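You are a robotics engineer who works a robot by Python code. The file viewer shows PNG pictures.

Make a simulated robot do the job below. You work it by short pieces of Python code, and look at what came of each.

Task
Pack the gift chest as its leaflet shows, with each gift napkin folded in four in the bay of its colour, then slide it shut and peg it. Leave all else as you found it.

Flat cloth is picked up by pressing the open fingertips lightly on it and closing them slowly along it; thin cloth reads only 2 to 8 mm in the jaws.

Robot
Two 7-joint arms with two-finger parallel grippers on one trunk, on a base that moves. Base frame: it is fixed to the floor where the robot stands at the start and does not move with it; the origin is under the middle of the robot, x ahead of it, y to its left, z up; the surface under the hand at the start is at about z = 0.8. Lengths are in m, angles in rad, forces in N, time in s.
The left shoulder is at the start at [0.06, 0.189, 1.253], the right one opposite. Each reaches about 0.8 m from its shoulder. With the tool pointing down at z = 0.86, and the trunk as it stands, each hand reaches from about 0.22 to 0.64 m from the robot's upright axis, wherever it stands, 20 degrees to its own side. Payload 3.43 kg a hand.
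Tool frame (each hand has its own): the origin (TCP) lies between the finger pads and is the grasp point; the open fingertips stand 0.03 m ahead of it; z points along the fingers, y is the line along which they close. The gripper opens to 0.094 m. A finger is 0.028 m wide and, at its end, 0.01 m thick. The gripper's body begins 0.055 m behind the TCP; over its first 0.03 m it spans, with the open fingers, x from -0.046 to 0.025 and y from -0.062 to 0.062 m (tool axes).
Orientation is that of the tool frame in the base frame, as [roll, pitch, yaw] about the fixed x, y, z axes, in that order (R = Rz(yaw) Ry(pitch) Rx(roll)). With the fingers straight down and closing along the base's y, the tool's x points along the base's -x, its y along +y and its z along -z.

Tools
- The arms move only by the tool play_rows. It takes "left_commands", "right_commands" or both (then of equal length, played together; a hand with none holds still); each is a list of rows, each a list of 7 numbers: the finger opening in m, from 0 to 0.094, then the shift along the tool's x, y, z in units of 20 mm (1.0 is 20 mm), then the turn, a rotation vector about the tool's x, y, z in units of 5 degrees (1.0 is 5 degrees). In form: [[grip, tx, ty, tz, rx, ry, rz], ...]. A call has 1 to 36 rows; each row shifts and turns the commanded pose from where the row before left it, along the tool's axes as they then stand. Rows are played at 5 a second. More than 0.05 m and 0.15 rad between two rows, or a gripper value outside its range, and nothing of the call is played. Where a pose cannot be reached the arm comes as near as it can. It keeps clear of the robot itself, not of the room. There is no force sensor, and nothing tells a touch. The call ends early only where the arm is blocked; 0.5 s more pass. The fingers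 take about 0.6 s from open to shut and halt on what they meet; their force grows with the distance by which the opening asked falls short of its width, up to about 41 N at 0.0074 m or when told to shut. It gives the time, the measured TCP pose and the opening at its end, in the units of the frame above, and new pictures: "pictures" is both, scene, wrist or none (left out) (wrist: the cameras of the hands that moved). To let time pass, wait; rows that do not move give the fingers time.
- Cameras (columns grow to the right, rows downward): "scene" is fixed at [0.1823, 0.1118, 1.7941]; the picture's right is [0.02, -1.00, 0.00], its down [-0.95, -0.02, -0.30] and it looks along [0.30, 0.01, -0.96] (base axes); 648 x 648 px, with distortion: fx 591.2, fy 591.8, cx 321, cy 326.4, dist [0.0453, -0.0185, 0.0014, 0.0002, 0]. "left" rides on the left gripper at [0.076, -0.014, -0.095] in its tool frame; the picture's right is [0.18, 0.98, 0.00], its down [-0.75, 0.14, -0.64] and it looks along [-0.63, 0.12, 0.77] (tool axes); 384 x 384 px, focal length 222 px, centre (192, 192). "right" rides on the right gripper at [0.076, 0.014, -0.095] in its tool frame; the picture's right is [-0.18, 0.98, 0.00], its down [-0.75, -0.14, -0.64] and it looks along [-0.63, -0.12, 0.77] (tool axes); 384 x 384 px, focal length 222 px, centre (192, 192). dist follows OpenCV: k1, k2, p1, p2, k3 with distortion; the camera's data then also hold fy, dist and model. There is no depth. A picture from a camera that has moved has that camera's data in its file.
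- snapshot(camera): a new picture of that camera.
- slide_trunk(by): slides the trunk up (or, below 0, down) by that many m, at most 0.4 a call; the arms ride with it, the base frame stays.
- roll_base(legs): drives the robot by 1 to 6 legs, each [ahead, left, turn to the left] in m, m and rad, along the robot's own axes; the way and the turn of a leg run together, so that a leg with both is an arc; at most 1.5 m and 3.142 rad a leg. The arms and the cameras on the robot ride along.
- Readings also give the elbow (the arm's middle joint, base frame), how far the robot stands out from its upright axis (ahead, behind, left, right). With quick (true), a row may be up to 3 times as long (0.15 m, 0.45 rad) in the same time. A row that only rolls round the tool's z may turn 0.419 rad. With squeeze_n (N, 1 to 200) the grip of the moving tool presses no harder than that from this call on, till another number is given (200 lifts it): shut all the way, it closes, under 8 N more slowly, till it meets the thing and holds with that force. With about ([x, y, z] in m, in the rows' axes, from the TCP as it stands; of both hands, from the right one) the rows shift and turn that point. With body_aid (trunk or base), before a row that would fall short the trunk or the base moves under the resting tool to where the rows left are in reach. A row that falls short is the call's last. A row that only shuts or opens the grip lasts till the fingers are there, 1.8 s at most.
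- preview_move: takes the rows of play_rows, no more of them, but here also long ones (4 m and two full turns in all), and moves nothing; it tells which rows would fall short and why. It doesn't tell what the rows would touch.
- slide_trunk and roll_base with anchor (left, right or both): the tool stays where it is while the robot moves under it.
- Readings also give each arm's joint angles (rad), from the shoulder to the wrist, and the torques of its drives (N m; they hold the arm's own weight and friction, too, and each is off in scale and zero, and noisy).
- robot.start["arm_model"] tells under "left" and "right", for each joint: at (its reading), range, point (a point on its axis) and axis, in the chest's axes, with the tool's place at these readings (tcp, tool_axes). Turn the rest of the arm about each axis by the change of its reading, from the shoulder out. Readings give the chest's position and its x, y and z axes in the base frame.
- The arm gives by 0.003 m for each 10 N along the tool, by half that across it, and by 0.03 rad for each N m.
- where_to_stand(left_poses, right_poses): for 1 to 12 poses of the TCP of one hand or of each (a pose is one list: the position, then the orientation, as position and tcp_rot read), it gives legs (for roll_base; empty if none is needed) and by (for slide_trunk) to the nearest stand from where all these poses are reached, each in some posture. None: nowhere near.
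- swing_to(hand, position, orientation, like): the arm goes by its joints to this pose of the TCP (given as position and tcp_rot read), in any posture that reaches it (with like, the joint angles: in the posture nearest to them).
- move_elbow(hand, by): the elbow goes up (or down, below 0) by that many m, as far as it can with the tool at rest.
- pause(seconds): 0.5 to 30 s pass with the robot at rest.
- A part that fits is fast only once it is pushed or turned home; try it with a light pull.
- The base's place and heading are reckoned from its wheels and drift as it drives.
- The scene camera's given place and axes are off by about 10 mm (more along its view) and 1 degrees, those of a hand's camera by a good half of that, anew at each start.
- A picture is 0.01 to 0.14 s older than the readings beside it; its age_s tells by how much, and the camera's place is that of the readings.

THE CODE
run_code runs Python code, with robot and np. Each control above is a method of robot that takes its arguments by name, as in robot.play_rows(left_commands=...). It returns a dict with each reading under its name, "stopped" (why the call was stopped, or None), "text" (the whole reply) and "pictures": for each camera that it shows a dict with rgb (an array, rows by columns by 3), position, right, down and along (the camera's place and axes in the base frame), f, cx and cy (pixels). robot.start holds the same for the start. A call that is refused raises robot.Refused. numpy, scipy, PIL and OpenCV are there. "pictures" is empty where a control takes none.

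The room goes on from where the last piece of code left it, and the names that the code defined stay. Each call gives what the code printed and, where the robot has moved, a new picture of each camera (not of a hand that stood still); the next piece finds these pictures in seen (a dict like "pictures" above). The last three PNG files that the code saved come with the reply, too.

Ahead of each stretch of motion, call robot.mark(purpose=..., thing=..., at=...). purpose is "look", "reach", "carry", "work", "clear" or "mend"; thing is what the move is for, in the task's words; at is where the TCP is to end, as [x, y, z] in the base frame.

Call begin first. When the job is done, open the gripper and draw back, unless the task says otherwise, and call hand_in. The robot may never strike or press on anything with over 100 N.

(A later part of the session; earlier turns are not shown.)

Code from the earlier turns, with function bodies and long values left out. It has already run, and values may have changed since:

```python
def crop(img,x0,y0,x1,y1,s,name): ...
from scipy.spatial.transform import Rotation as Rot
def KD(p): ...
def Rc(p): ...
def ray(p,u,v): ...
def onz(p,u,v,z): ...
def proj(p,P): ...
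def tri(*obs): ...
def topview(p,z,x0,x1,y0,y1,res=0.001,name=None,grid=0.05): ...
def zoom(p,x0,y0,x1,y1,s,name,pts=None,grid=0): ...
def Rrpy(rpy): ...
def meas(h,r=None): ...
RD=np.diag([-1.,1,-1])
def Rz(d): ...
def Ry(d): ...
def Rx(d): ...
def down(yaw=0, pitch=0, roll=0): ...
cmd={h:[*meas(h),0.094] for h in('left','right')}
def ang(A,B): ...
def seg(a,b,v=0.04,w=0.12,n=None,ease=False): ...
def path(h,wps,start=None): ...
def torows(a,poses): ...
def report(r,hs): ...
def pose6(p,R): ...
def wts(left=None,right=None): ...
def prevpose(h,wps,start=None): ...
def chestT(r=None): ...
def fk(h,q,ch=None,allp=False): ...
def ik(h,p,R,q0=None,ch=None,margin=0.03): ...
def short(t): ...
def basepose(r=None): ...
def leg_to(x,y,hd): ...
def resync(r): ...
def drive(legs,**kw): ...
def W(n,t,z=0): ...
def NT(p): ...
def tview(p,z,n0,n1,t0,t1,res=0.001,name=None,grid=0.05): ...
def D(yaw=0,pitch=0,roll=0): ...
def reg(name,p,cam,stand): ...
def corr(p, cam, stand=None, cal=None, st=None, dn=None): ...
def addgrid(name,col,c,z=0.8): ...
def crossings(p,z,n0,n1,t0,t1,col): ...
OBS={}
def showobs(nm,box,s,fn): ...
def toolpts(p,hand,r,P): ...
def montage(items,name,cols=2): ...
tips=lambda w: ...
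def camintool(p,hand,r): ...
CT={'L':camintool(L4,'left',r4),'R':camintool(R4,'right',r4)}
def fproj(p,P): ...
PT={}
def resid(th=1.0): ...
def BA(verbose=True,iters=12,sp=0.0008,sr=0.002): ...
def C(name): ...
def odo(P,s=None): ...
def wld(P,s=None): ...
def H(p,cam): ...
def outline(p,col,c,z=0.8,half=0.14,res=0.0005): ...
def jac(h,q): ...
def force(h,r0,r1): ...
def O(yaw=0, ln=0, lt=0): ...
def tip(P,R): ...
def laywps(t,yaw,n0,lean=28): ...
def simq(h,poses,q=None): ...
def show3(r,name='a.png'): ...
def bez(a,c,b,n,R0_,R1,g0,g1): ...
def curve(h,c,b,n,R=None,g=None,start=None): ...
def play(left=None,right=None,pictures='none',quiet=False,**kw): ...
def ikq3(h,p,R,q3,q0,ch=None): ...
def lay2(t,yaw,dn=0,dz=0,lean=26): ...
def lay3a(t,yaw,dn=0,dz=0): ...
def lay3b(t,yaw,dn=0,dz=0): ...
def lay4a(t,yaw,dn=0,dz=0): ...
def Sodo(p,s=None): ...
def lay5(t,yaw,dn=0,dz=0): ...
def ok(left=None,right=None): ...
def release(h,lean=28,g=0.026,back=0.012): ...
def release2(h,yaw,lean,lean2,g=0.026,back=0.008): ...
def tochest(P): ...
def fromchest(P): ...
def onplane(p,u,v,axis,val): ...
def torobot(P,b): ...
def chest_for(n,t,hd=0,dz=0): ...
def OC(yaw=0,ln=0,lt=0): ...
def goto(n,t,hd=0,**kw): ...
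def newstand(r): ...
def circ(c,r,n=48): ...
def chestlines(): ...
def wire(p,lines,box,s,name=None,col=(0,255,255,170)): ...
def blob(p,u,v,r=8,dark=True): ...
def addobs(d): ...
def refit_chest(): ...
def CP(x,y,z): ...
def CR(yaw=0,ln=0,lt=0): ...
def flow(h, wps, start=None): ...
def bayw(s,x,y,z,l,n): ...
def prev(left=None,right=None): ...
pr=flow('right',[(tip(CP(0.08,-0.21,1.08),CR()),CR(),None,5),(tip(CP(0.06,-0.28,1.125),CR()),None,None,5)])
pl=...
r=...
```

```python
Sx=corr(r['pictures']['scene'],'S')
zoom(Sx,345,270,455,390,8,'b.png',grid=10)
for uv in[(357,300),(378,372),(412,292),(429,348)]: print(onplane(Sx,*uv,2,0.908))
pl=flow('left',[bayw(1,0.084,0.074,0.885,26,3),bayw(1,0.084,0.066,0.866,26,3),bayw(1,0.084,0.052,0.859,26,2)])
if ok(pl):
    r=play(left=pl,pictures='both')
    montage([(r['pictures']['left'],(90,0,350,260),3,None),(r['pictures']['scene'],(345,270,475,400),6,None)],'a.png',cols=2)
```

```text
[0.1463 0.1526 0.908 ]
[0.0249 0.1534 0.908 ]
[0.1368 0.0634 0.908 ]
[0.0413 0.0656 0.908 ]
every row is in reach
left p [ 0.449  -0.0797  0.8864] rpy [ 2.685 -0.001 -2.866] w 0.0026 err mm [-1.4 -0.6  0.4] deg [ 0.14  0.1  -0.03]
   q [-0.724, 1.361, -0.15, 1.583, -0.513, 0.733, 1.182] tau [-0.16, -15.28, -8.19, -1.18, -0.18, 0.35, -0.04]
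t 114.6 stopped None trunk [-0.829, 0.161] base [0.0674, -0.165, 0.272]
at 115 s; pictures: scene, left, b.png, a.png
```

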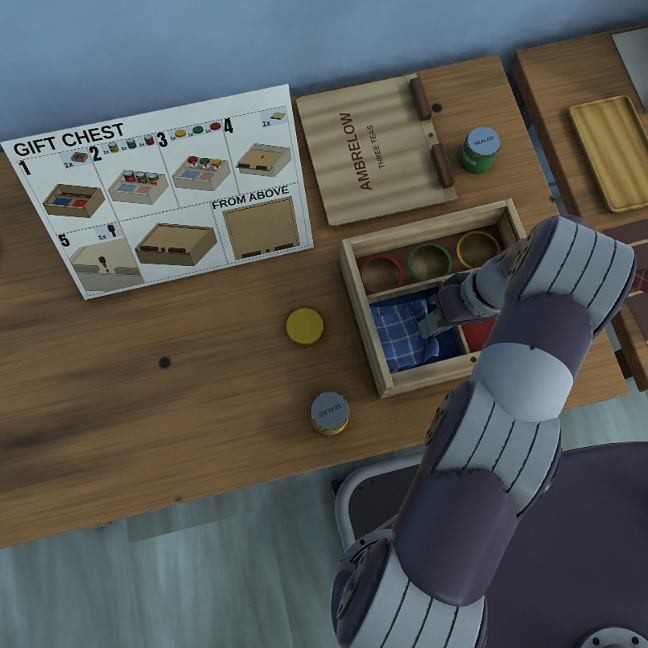

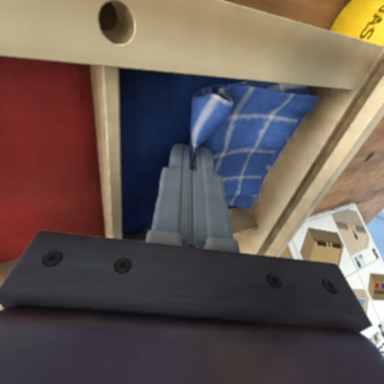

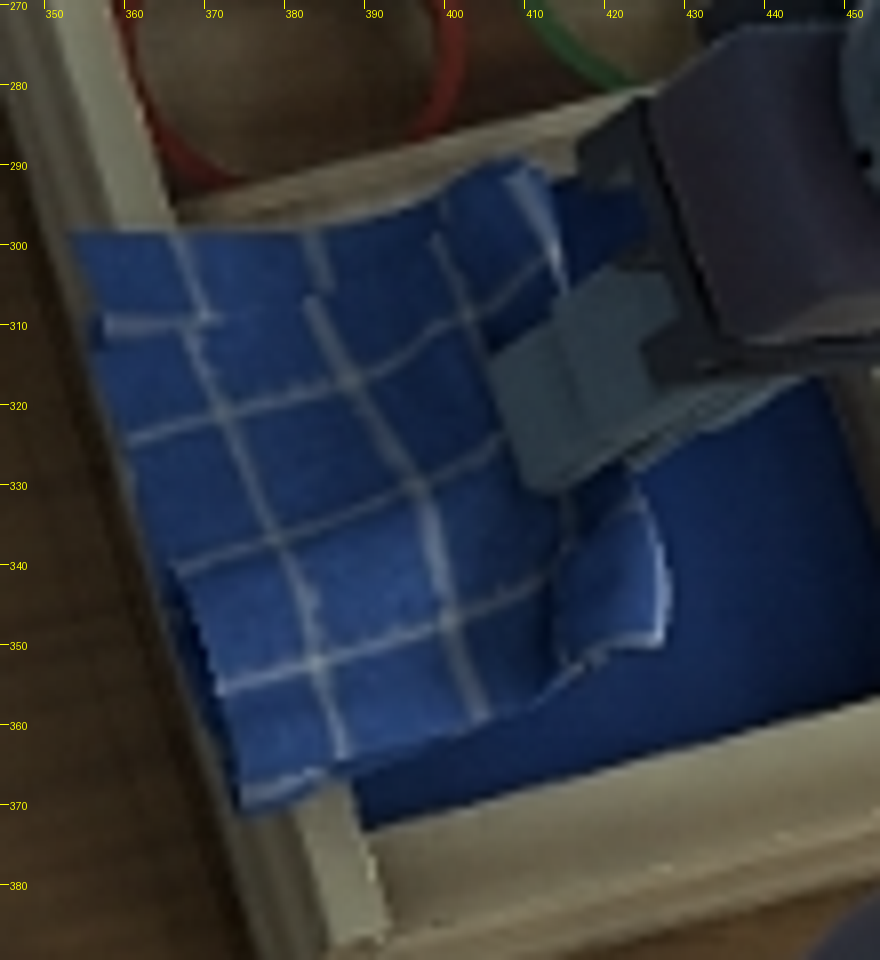

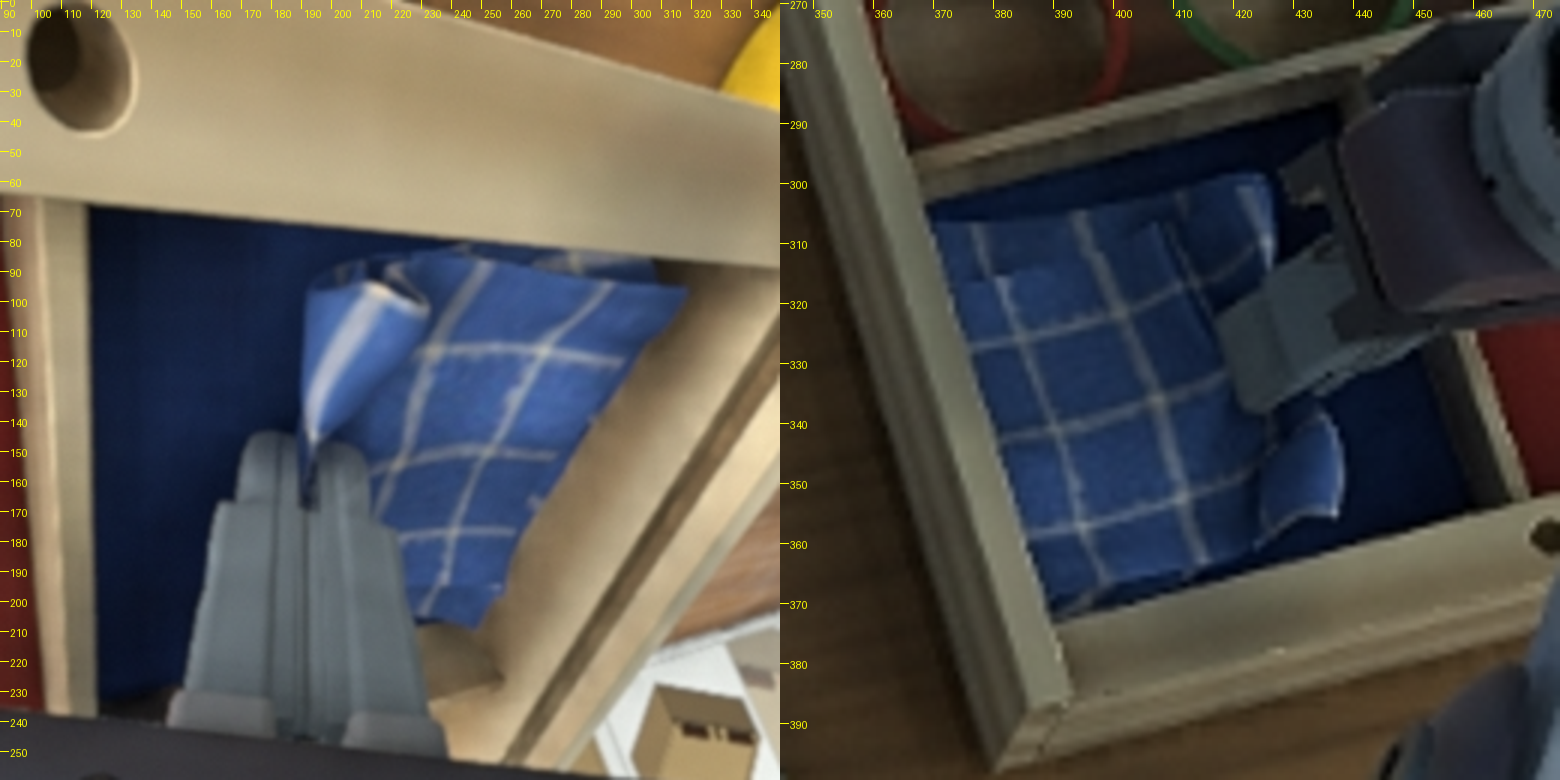

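```python
def bayrelease(h,s,lean=26,g=0.024):
    p,R,_=cmd[h];u=R[:,1]*np.sign(R[2,1])
    p1=p+u*(g/2-0.002);p2=p1-R[:,2]*0.045
    return [dict(p=p1,g=g,n=3),dict(n=1),dict(p=p2,n=4)]
pl=flow('left',[bayw(1,0.086,0.036,0.856,26,3)])
r=play(left=pl,quiet=True)
robot.mark(purpose='clear',thing='blue gift napkin',at=list(CP(0.085,0.06,0.99)))
pl=path('left',bayrelease('left',1)+[dict(p=CP(0.075,0.03,0.985),R=CR(0,0,12),n=4)])
if ok(pl):
    r=play(left=pl,pictures='both')
    montage([(r['pictures']['left'],(90,0,350,260),3,None),(r['pictures']['scene'],(345,270,475,400),6,None)],'a.png',cols=2)
```

```text
every row is in reach
left p [ 0.4424 -0.0901  0.9862] rpy [ 2.93   0.004 -2.866] w 0.0235 err mm [-1.7  0.   1.2] deg [ 0.18 -0.19 -0.03]
   q [-0.672, 0.977, -0.133, 1.909, -0.328, 0.539, 0.976] tau [-0.33, -13.24, -8.43, -2.07, 0.03, 0.12, -0.06]
t 118.4 stopped None trunk [-0.829, 0.161] base [0.0674, -0.165, 0.272]
at 119 s; pictures: scene, left, a.png
```

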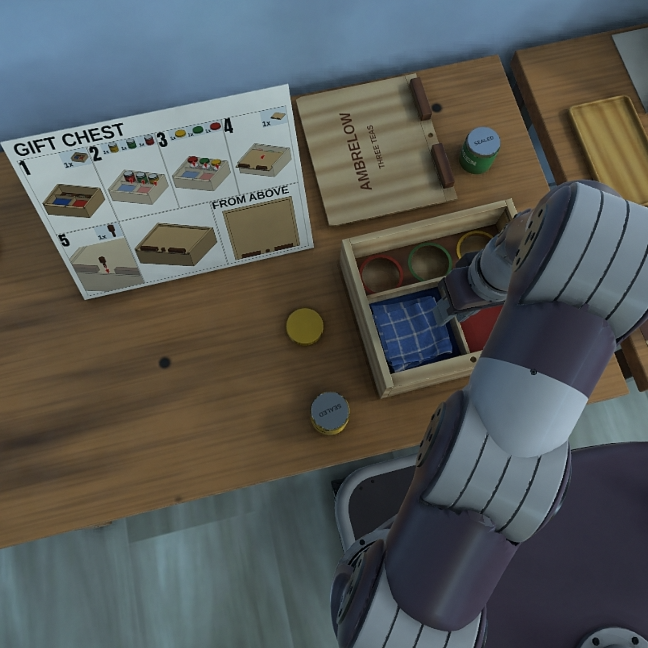

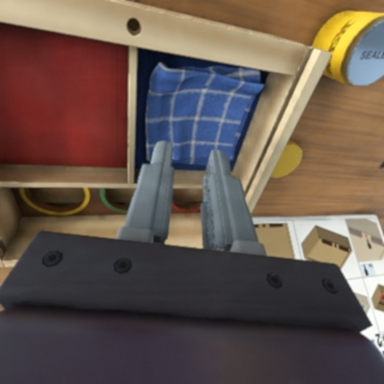

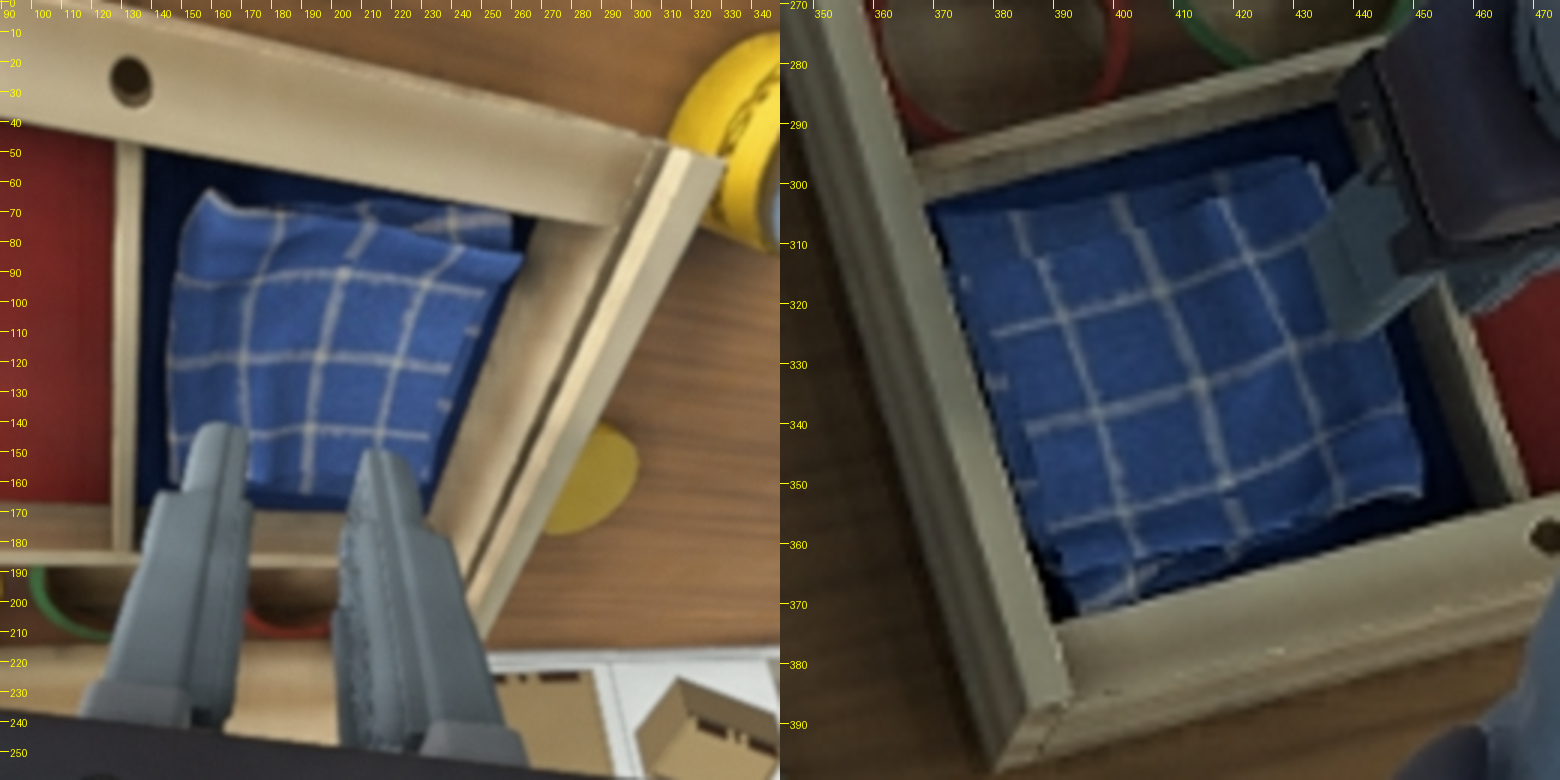

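```python
def REL(x,y,z):
    b=basepose();return Rz(np.degrees(b[2]))@np.array([x,y,0])+np.r_[b[:2],z]
def RELR(yaw=0,ln=0,lt=0): return Rz(np.degrees(basepose()[2]))@Ry(-ln)@Rx(lt)@Rz(yaw)@RD
pl=flow('left',[(REL(0.38,0.08,1.04),RELR(),0.06,4),(REL(0.34,0.24,1.05),None,None,5)])
pr=flow('right',[(REL(0.42,-0.26,1.175),RELR(),None,4),(REL(0.36,-0.15,1.18),None,None,5)])
if ok(pl,pr):
    robot.mark(purpose='mend',thing='red gift napkin',at=list(odo(W(0.33,0.3,1.05))))
    r=play(left=pl,right=pr,pictures='scene')
    zoom(r['pictures']['scene'],440,200,648,420,5,'a.png',grid=20)
    if r['ok']: r=goto(-0.06,0.33,0)
```

```text
every row is in reach
left p [0.3335 0.1574 1.0482] rpy [ 3.14   0.002 -2.868] w 0.0594 err mm [ 3.1 -0.1 -1.8] deg [ 0.12 -0.09  0.09]
   q [0.192, 0.55, -0.014, 2.395, -0.002, 0.209, -0.185] tau [-0.86, -8.88, -6.5, -1.31, -0.03, -0.05, 0.03]
right p [ 0.4534 -0.2126  1.1799] rpy [ 3.14  -0.002 -2.867] w 0.0076 err mm [-1.1  0.2 -0.1] deg [0.06 0.13 0.15]
   q [-0.148, 0.271, -0.159, 2.302, 0.003, 0.728, 0.14] tau [-0.69, -6.09, -7.19, -6.28, -0.14, -0.07, -0.09]
t 121.7 stopped None trunk [-0.829, 0.161] base [0.0674, -0.165, 0.272]
leg [-0.08259213798785897, 0.5070443336772351, -0.036880968567538]
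left p [0.1461 0.6243 1.0481] rpy [-3.141  0.002 -2.914] w 0.0594 err mm [0. 0. 0.] deg [0. 0. 0.]
   q [0.192, 0.55, -0.014, 2.393, 0.0, 0.209, -0.185] tau [0.04, -9.25, -6.44, -0.87, -0.03, -0.16, 0.0]
right p [0.2489 0.2503 1.1804] rpy [ 3.137  0.    -2.912] w 0.0076 err mm [0. 0. 0.] deg [0. 0. 0.]
   q [-0.148, 0.271, -0.161, 2.302, 0.002, 0.73, 0.14] tau [-1.34, -6.82, -7.25, -5.74, -0.12, -0.08, -0.03]
t 125.7 stopped None trunk [-0.829, 0.161] base [-0.1373, 0.3163, 0.227]
stand 3 [-0.0012 -0.0006  0.018 ] NT [-0.055   0.3403  0.    ]
at 126 s; pictures: scene, right, left, a.png
```

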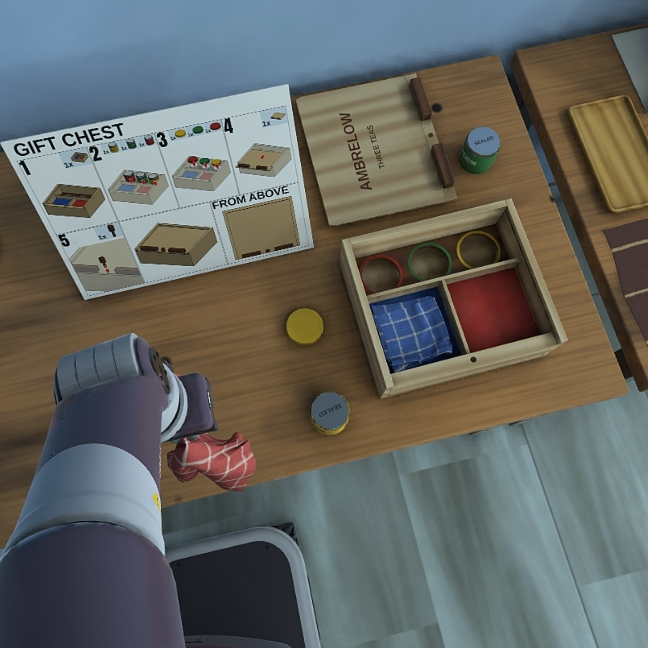

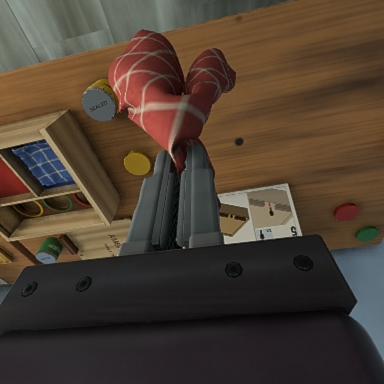

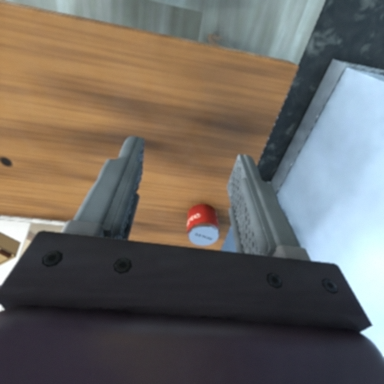

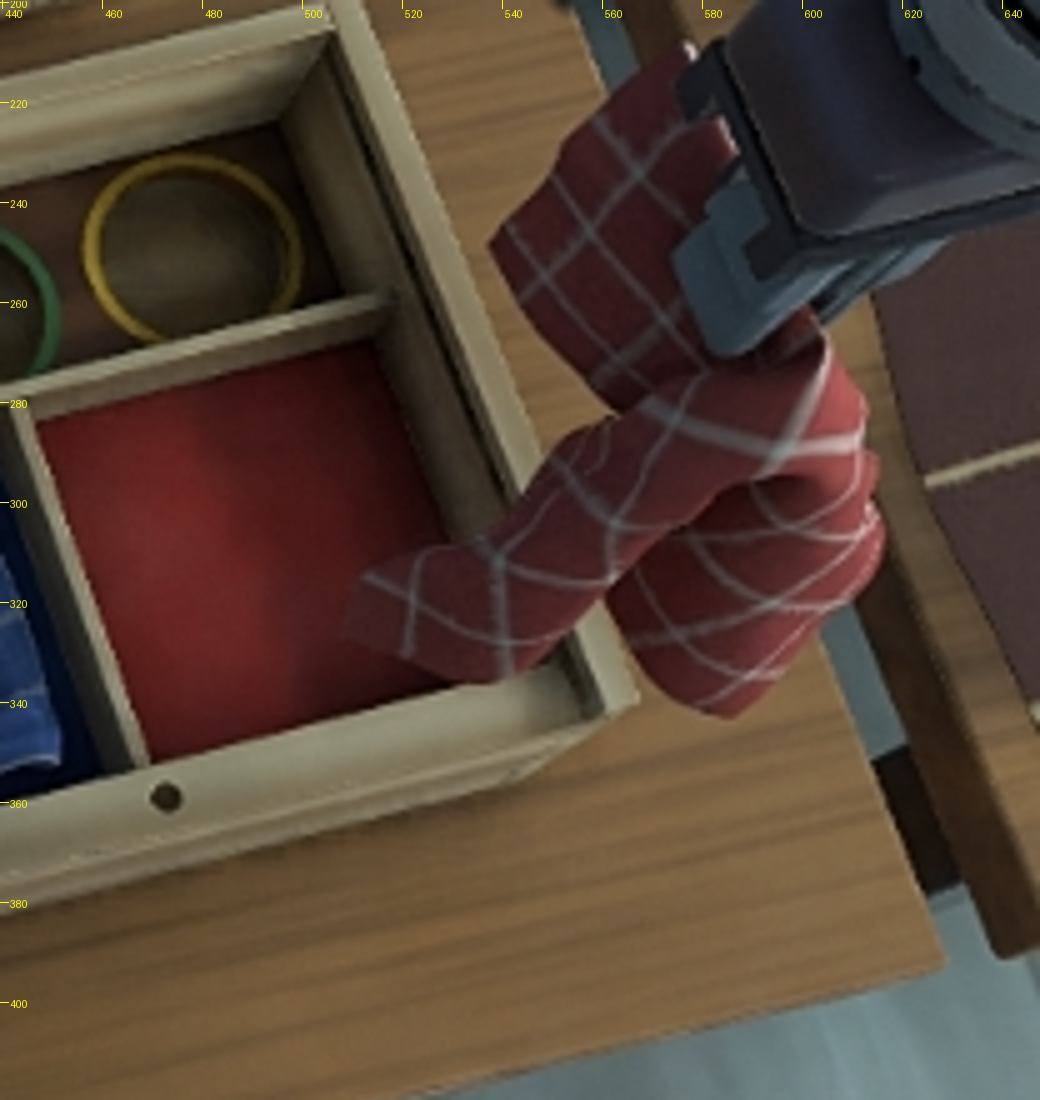

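```python
L9=seen['left'];R9=seen['right'];reg('L9',L9,'L',3);reg('R9',R9,'R',3)
OBS[('R9','knot')]=blob(R9,239,142,8);OBS[('R9','lfL')]=np.array([288.3,183.0])
montage([(R9,(260,160,320,220),8,None),(R9,(90,190,150,250),8,None),(R9,(40,90,100,150),8,None),(L9,(270,40,330,100),8,None)],'a.png')
for uv in[(100,24),(200,43),(297,64)]: print('edge',NT(onz(H(L9,'L'),*uv,0.7985)))
print(NT(odo(PT['knot'])),NT(onz(H(R9,'R'),*OBS[('R9','knot')],0.7985)))
pr=flow('right',[(W(0.25,0.29,1.09),O(0),None,5),(W(0.225,0.31,0.97),None,None,5),(W(0.30,0.32,0.925),None,None,4),(W(0.40,0.32,0.885),None,None,5),(W(0.46,0.32,0.855),None,None,4)])
ok(None,pr);
```

```text
edge [0.2492 0.4499 0.7985]
edge [0.2483 0.5767 0.7985]
edge [0.2503 0.7129 0.7985]
[0.4788 0.2648 0.7984] [0.4817 0.2634 0.7985]
every row is in reach
at 129 s; pictures: scene, a.png
```

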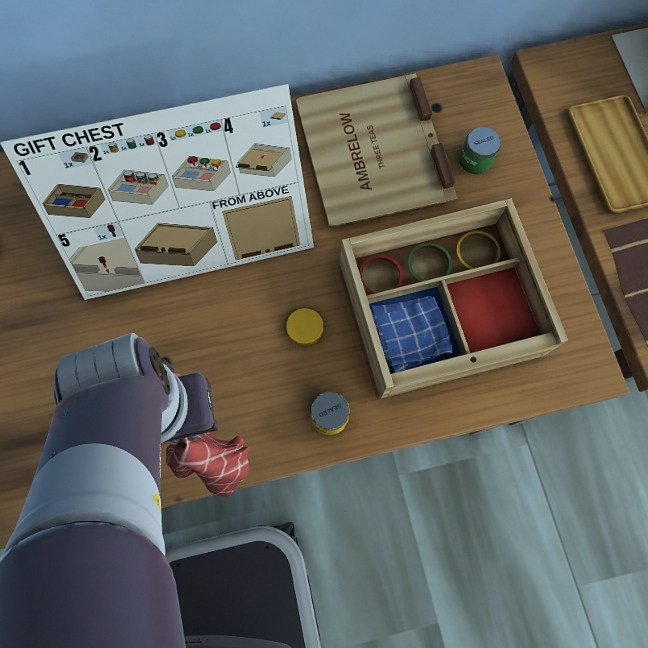

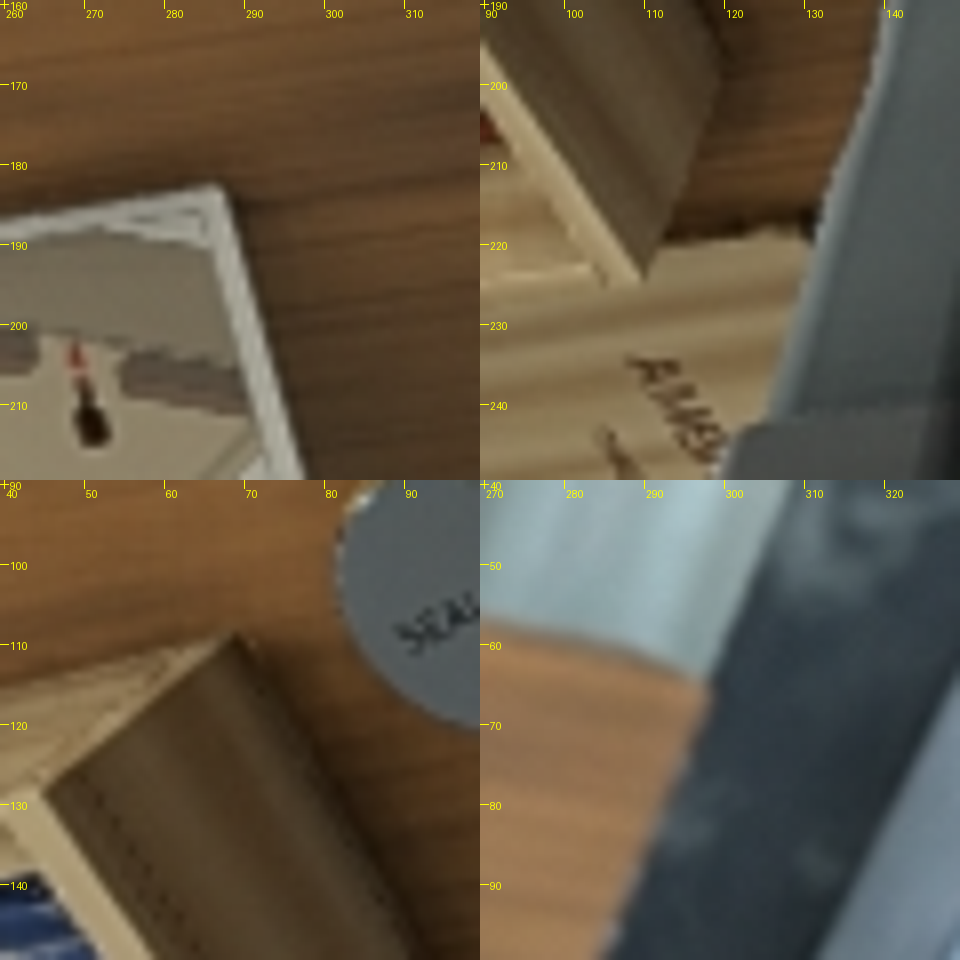

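```python
addobs({'lfL':{'R9':(286.9,182.4)},'cBLt':{'R9':(110,224.7)},'cFLt':{'R9':(44.7,128.6)},'cFLb':{'R9':(69,108.8)}})
pr=flow('right',[(W(0.25,0.29,1.09),O(0),None,5),(W(0.225,0.31,0.97),None,None,5),(W(0.30,0.32,0.925),None,None,4),(W(0.40,0.32,0.895),None,None,5),(W(0.495,0.32,0.875),None,None,6)])
if ok(None,pr):
    robot.mark(purpose='mend',thing='red gift napkin',at=list(pr[-1][0]))
    r=play(right=pr,pictures='both')
    montage([(r['pictures']['right'],(60,0,320,260),3,None),(r['pictures']['scene'],(80,330,240,490),4.9,None)],'a.png',cols=2)
```

```text
every row is in reach
right p [0.398  0.4345 0.874 ] rpy [-3.137 -0.003 -2.887] w 0.0075 err mm [-1.1  0.8 -1. ] deg [-0.3   0.1   0.09]
   q [-0.374, 1.461, -0.042, 1.031, -0.007, 0.695, 0.347] tau [-0.82, -14.0, -11.06, -5.84, -0.18, -0.13, -0.05]
t 135.0 stopped None trunk [-0.829, 0.161] base [-0.1373, 0.3163, 0.227]
at 135 s; pictures: scene, right, a.png
```

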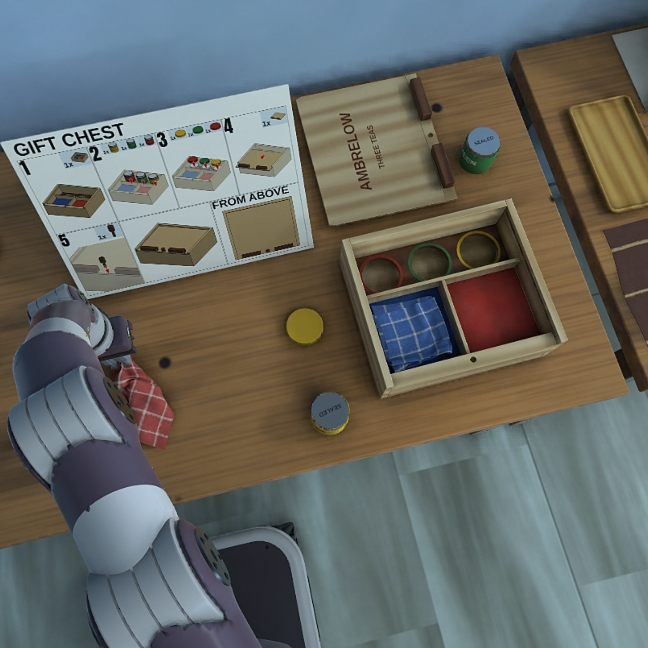

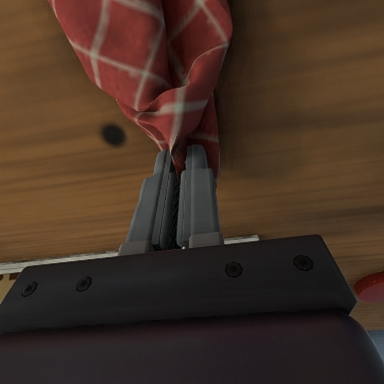

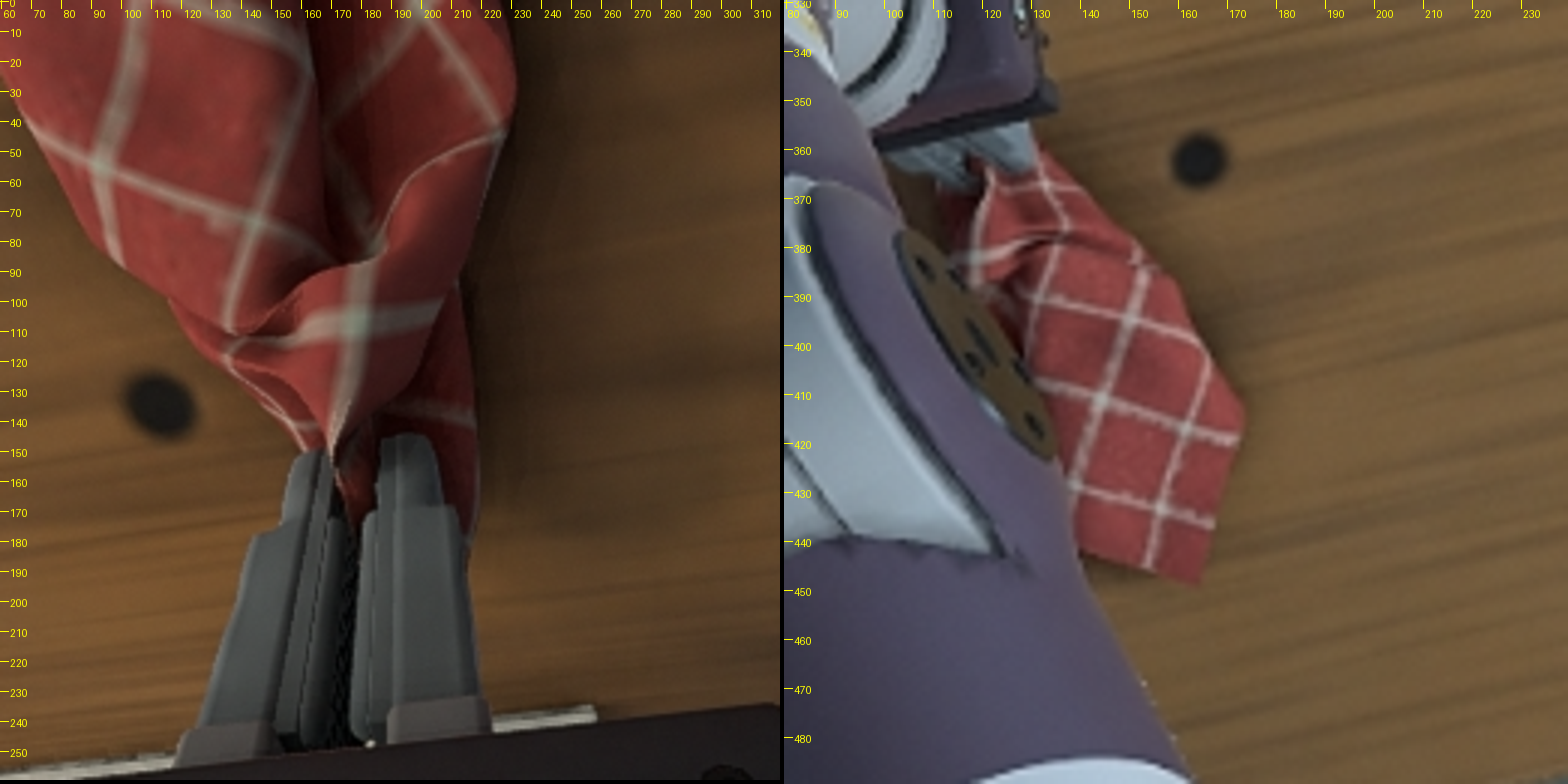

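```python
pr=flow('right',[(W(0.505,0.32,0.855),None,None,2),(W(0.507,0.32,0.853),None,0.04,3),(W(0.49,0.31,0.93),None,0.045,4),(W(0.36,0.255,0.99),None,None,6)])
pl=flow('left',[(None,None,None,6),(W(0.34,0.46,0.99),O(0),0.045,9)])
if ok(pl,pr):
    r=play(left=pl,right=pr,pictures='both')
    tview(H(r['pictures']['left'],'L'),0.803,0.26,0.58,0.2,0.5,0.0004,'a.png',grid=0.02)
    tview(H(r['pictures']['right'],'R'),0.803,0.26,0.58,0.2,0.5,0.0004,'b.png',grid=0.02)
```

```text
every row is in reach
left p [0.2124 0.5343 0.9898] rpy [-3.137  0.    -2.884] w 0.045 err mm [-1.6  3.8 -0.2] deg [-0.25 -0.07  0.26]
   q [-0.155, 0.803, -0.023, 2.201, 0.012, 0.159, 0.176] tau [-0.56, -11.84, -7.0, -0.59, 0.02, -0.17, 0.01]
right p [0.2865 0.3382 0.9899] rpy [-3.14  -0.004 -2.887] w 0.0446 err mm [ 1.8  1.2 -0.1] deg [-0.15  0.2   0.09]
   q [-0.326, 0.733, 0.209, 1.881, -0.002, 0.319, 0.297] tau [-0.95, -9.89, -9.22, -4.15, -0.24, -0.04, 0.02]
t 138.7 stopped None trunk [-0.829, 0.161] base [-0.1373, 0.3163, 0.227]
at 139 s; pictures: scene, right, left, a.png, b.png
```

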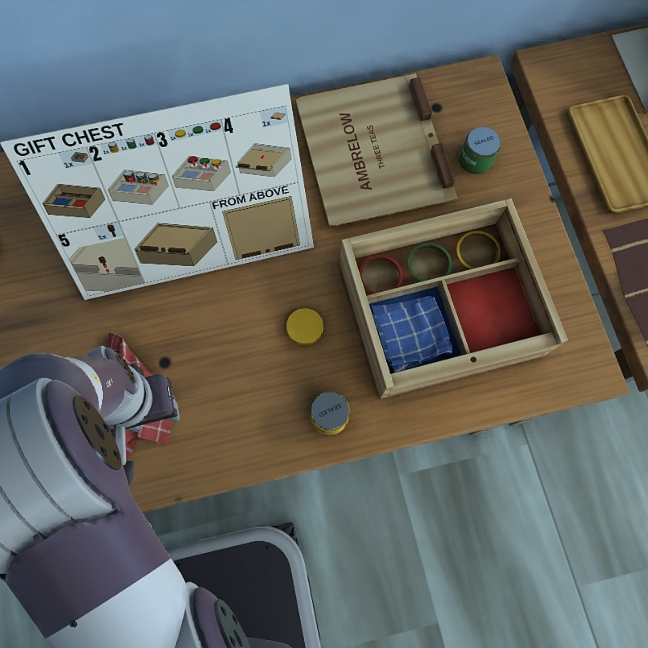

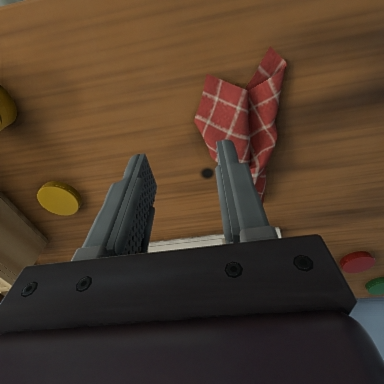

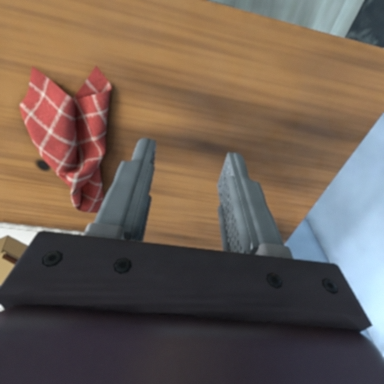

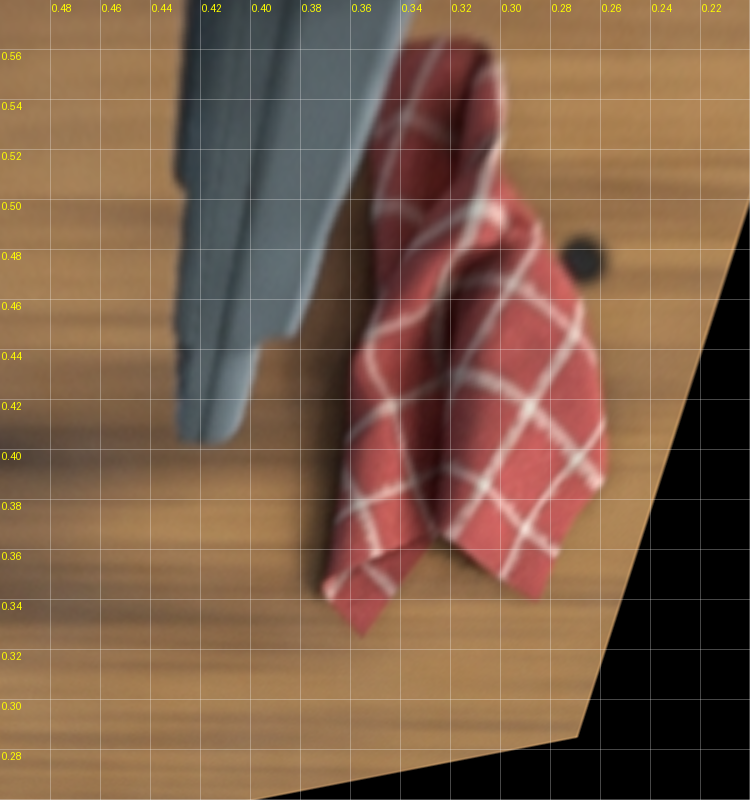

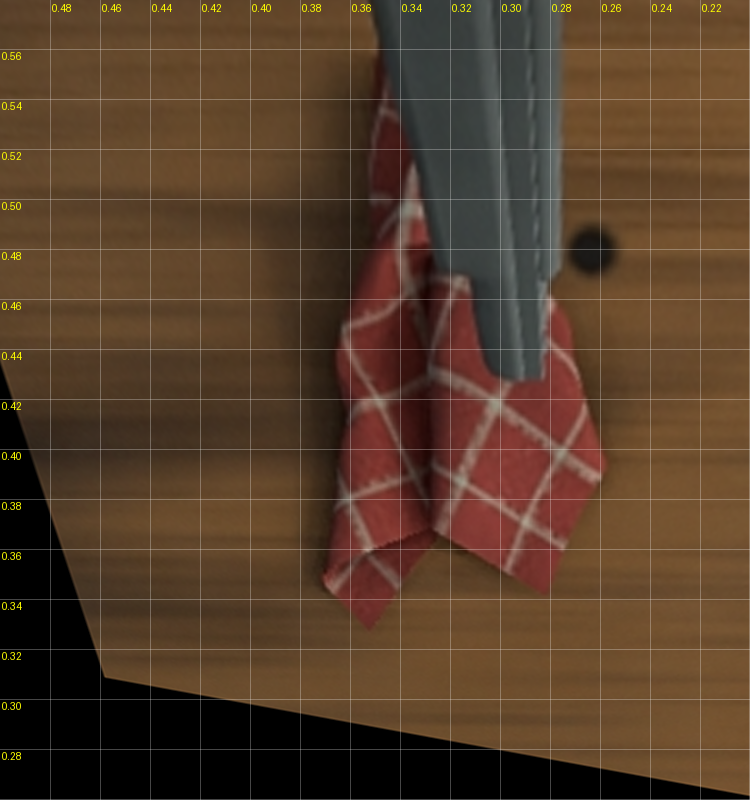

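```python
NOMC={'left':np.array([0.076,-0.014,-0.095]),'right':np.array([0.076,0.014,-0.095])}
def camtcp(h,p):
    c=CT['L' if h=='left' else 'R'];R=Rc(p)@Rc(c).T
    return np.array(p['position'])-R@c['position'],R
def adjust(h,r,k=0.5):
    p,R=meas(h,r);e=p-cmd[h][0];w=Rot.from_matrix(R@cmd[h][1].T).as_rotvec()
    if h in r['pictures']:
        p2,R2=camtcp(h,r['pictures'][h]);print(h,'reading',np.round(e*1000,1),'camera',np.round((p2-cmd[h][0])*1000,1),'deg',np.round(np.degrees(w),2),np.round(np.degrees(Rot.from_matrix(R2@cmd[h][1].T).as_rotvec()),2))
        e=(e+p2-cmd[h][0])/2;w=(w+Rot.from_matrix(R2@cmd[h][1].T).as_rotvec())/2
    cmd[h][0]=cmd[h][0]+k*e;cmd[h][1]=Rot.from_rotvec(k*w).as_matrix()@cmd[h][1]
adjust('left',r,0.7);adjust('right',r,0.7)
pA=(0.340,0.353)
robot.mark(purpose='mend',thing='red gift napkin',at=list(W(*pA,0.827)))
pl=flow('left',[(W(0.34,0.38,0.91),O(0),0.04,4),(W(*pA,0.86),None,None,3),(W(*pA,0.838),None,None,3)])
pr=flow('right',[(W(0.35,0.185,0.975),O(-10),0.04,5)])
if ok(pl,pr):
    ra=play(left=pl,right=pr,pictures='wrist');adjust('left',ra,0.4)
    tview(H(ra['pictures']['left'],'L'),0.802,0.30,0.42,0.26,0.42,0.0002,'a.png',grid=0.02)
```

```text
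left reading [-1.6  3.8 -0.2] camera [-4.6  3.3 -1.2] deg [-0.25 -0.07  0.26] [-0.06  0.11  0.35]
right reading [ 1.8  1.2 -0.1] camera [0.9 2.3 0.4] deg [-0.15  0.2   0.09] [-0.11  0.17  0.15]
every row is in reach
left p [0.2416 0.4276 0.8392] rpy [ 3.138  0.002 -2.888] w 0.04 err mm [0.8 0.7 1.2] deg [ 0.23 -0.06  0.03]
   q [-0.454, 1.272, 0.038, 1.766, -0.063, 0.063, 0.546] tau [-0.63, -13.83, -7.52, -0.33, -0.01, -0.11, 0.0]
right p [0.2917 0.2672 0.9747] rpy [ 3.14   0.004 -3.069] w 0.0396 err mm [-0.8  0.5 -0.3] deg [ 0.11 -0.22 -0.34]
   q [-0.145, 0.712, 0.271, 1.95, -0.005, 0.201, 0.3] tau [-1.25, -9.5, -8.43, -3.59, -0.19, -0.02, 0.01]
t 141.8 stopped None trunk [-0.829, 0.161] base [-0.1373, 0.3163, 0.227]
left reading [0.8 0.7 1.2] camera [-1.5  0.2  2.1] deg [ 0.23 -0.06  0.03] [0.36 0.01 0.17]
at 142 s; pictures: scene, right, left, a.png
```

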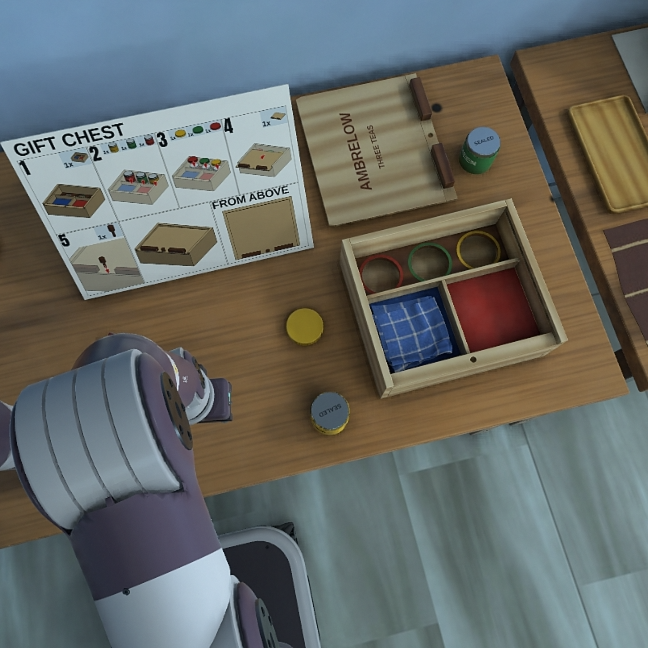

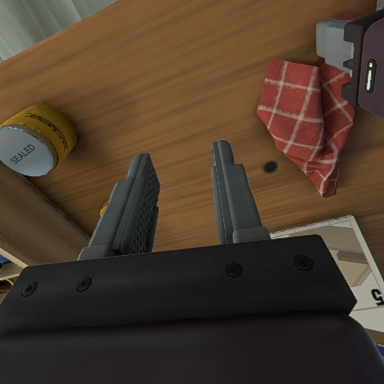

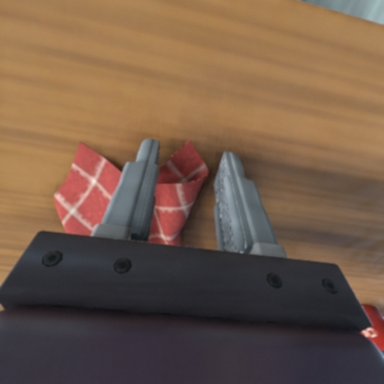

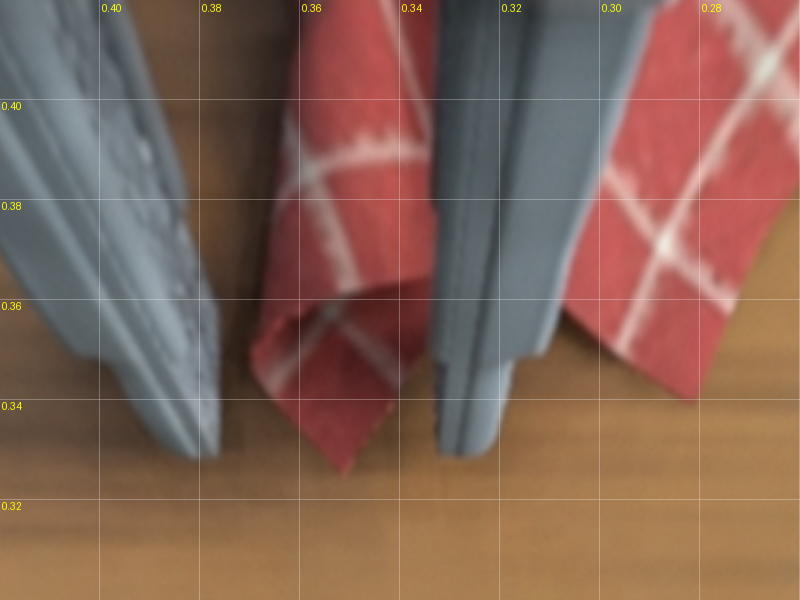

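```python
pA=(0.341,0.352)
r=play(left=path('left',[dict(p=W(*pA,0.8285),n=3),dict(g=0.0,n=7),dict(n=1)]),pictures='wrist');print(force('left',ra,r))
zoom(r['pictures']['left'],90,80,290,260,4,'a.png')
if r['left_width']>0.0008:
    pl=flow('left',[(W(0.338,0.365,0.85),None,None,3),(W(0.335,0.44,0.86),None,None,5)])
    pr=flow('right',[(None,None,None,3),(W(0.35,0.26,0.93),O(-20),0.04,5)])
    r=play(left=pl,right=pr,pictures='wrist');show3(r,'b.png');adjust('right',r,0.4)
    tview(H(r['pictures']['right'],'R'),0.802,0.28,0.52,0.22,0.48,0.0003,'c.png',grid=0.02)
```

```text
left p [0.2447 0.4259 0.8308] rpy [-3.139  0.005 -2.894] w 0.002 err mm [ 2.7 -0.3  2.3] deg [-0.19 -0.3  -0.35]
   q [-0.456, 1.302, 0.035, 1.735, -0.009, 0.065, 0.489] tau [-0.5, -10.38, -5.16, 0.87, 0.08, 0.31, -0.04]
t 145.2 stopped None trunk [-0.829, 0.161] base [-0.1373, 0.3163, 0.227]
[ 1.5412 -1.0571  7.0355]
left p [0.2157 0.5082 0.8593] rpy [ 3.14  -0.003 -2.894] w 0.002 err mm [ 1.5 -1.7 -0.7] deg [-0.07  0.2  -0.35]
   q [-0.23, 0.993, 0.394, 1.751, -0.08, 0.005, 0.337] tau [-0.63, -12.03, -7.52, -0.02, 0.06, -0.08, 0.0]
right p [0.2741 0.3432 0.9291] rpy [-3.14   0.002  3.042] w 0.0396 err mm [ 0.3  3.8 -0.9] deg [-0.1  -0.11 -0.21]
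   q [-0.358, 0.939, 0.117, 1.911, -0.019, 0.173, 0.7] tau [-0.55, -11.06, -8.07, -2.89, -0.17, -0.18, -0.08]
t 147.5 stopped None trunk [-0.829, 0.161] base [-0.1373, 0.3162, 0.227]
right reading [ 0.3  3.8 -0.9] camera [ 1.6  3.6 -2.3] deg [-0.1  -0.11 -0.21] [-0.05 -0.06 -0.19]
at 148 s; pictures: scene, right, left, a.png, b.png, c.png
```

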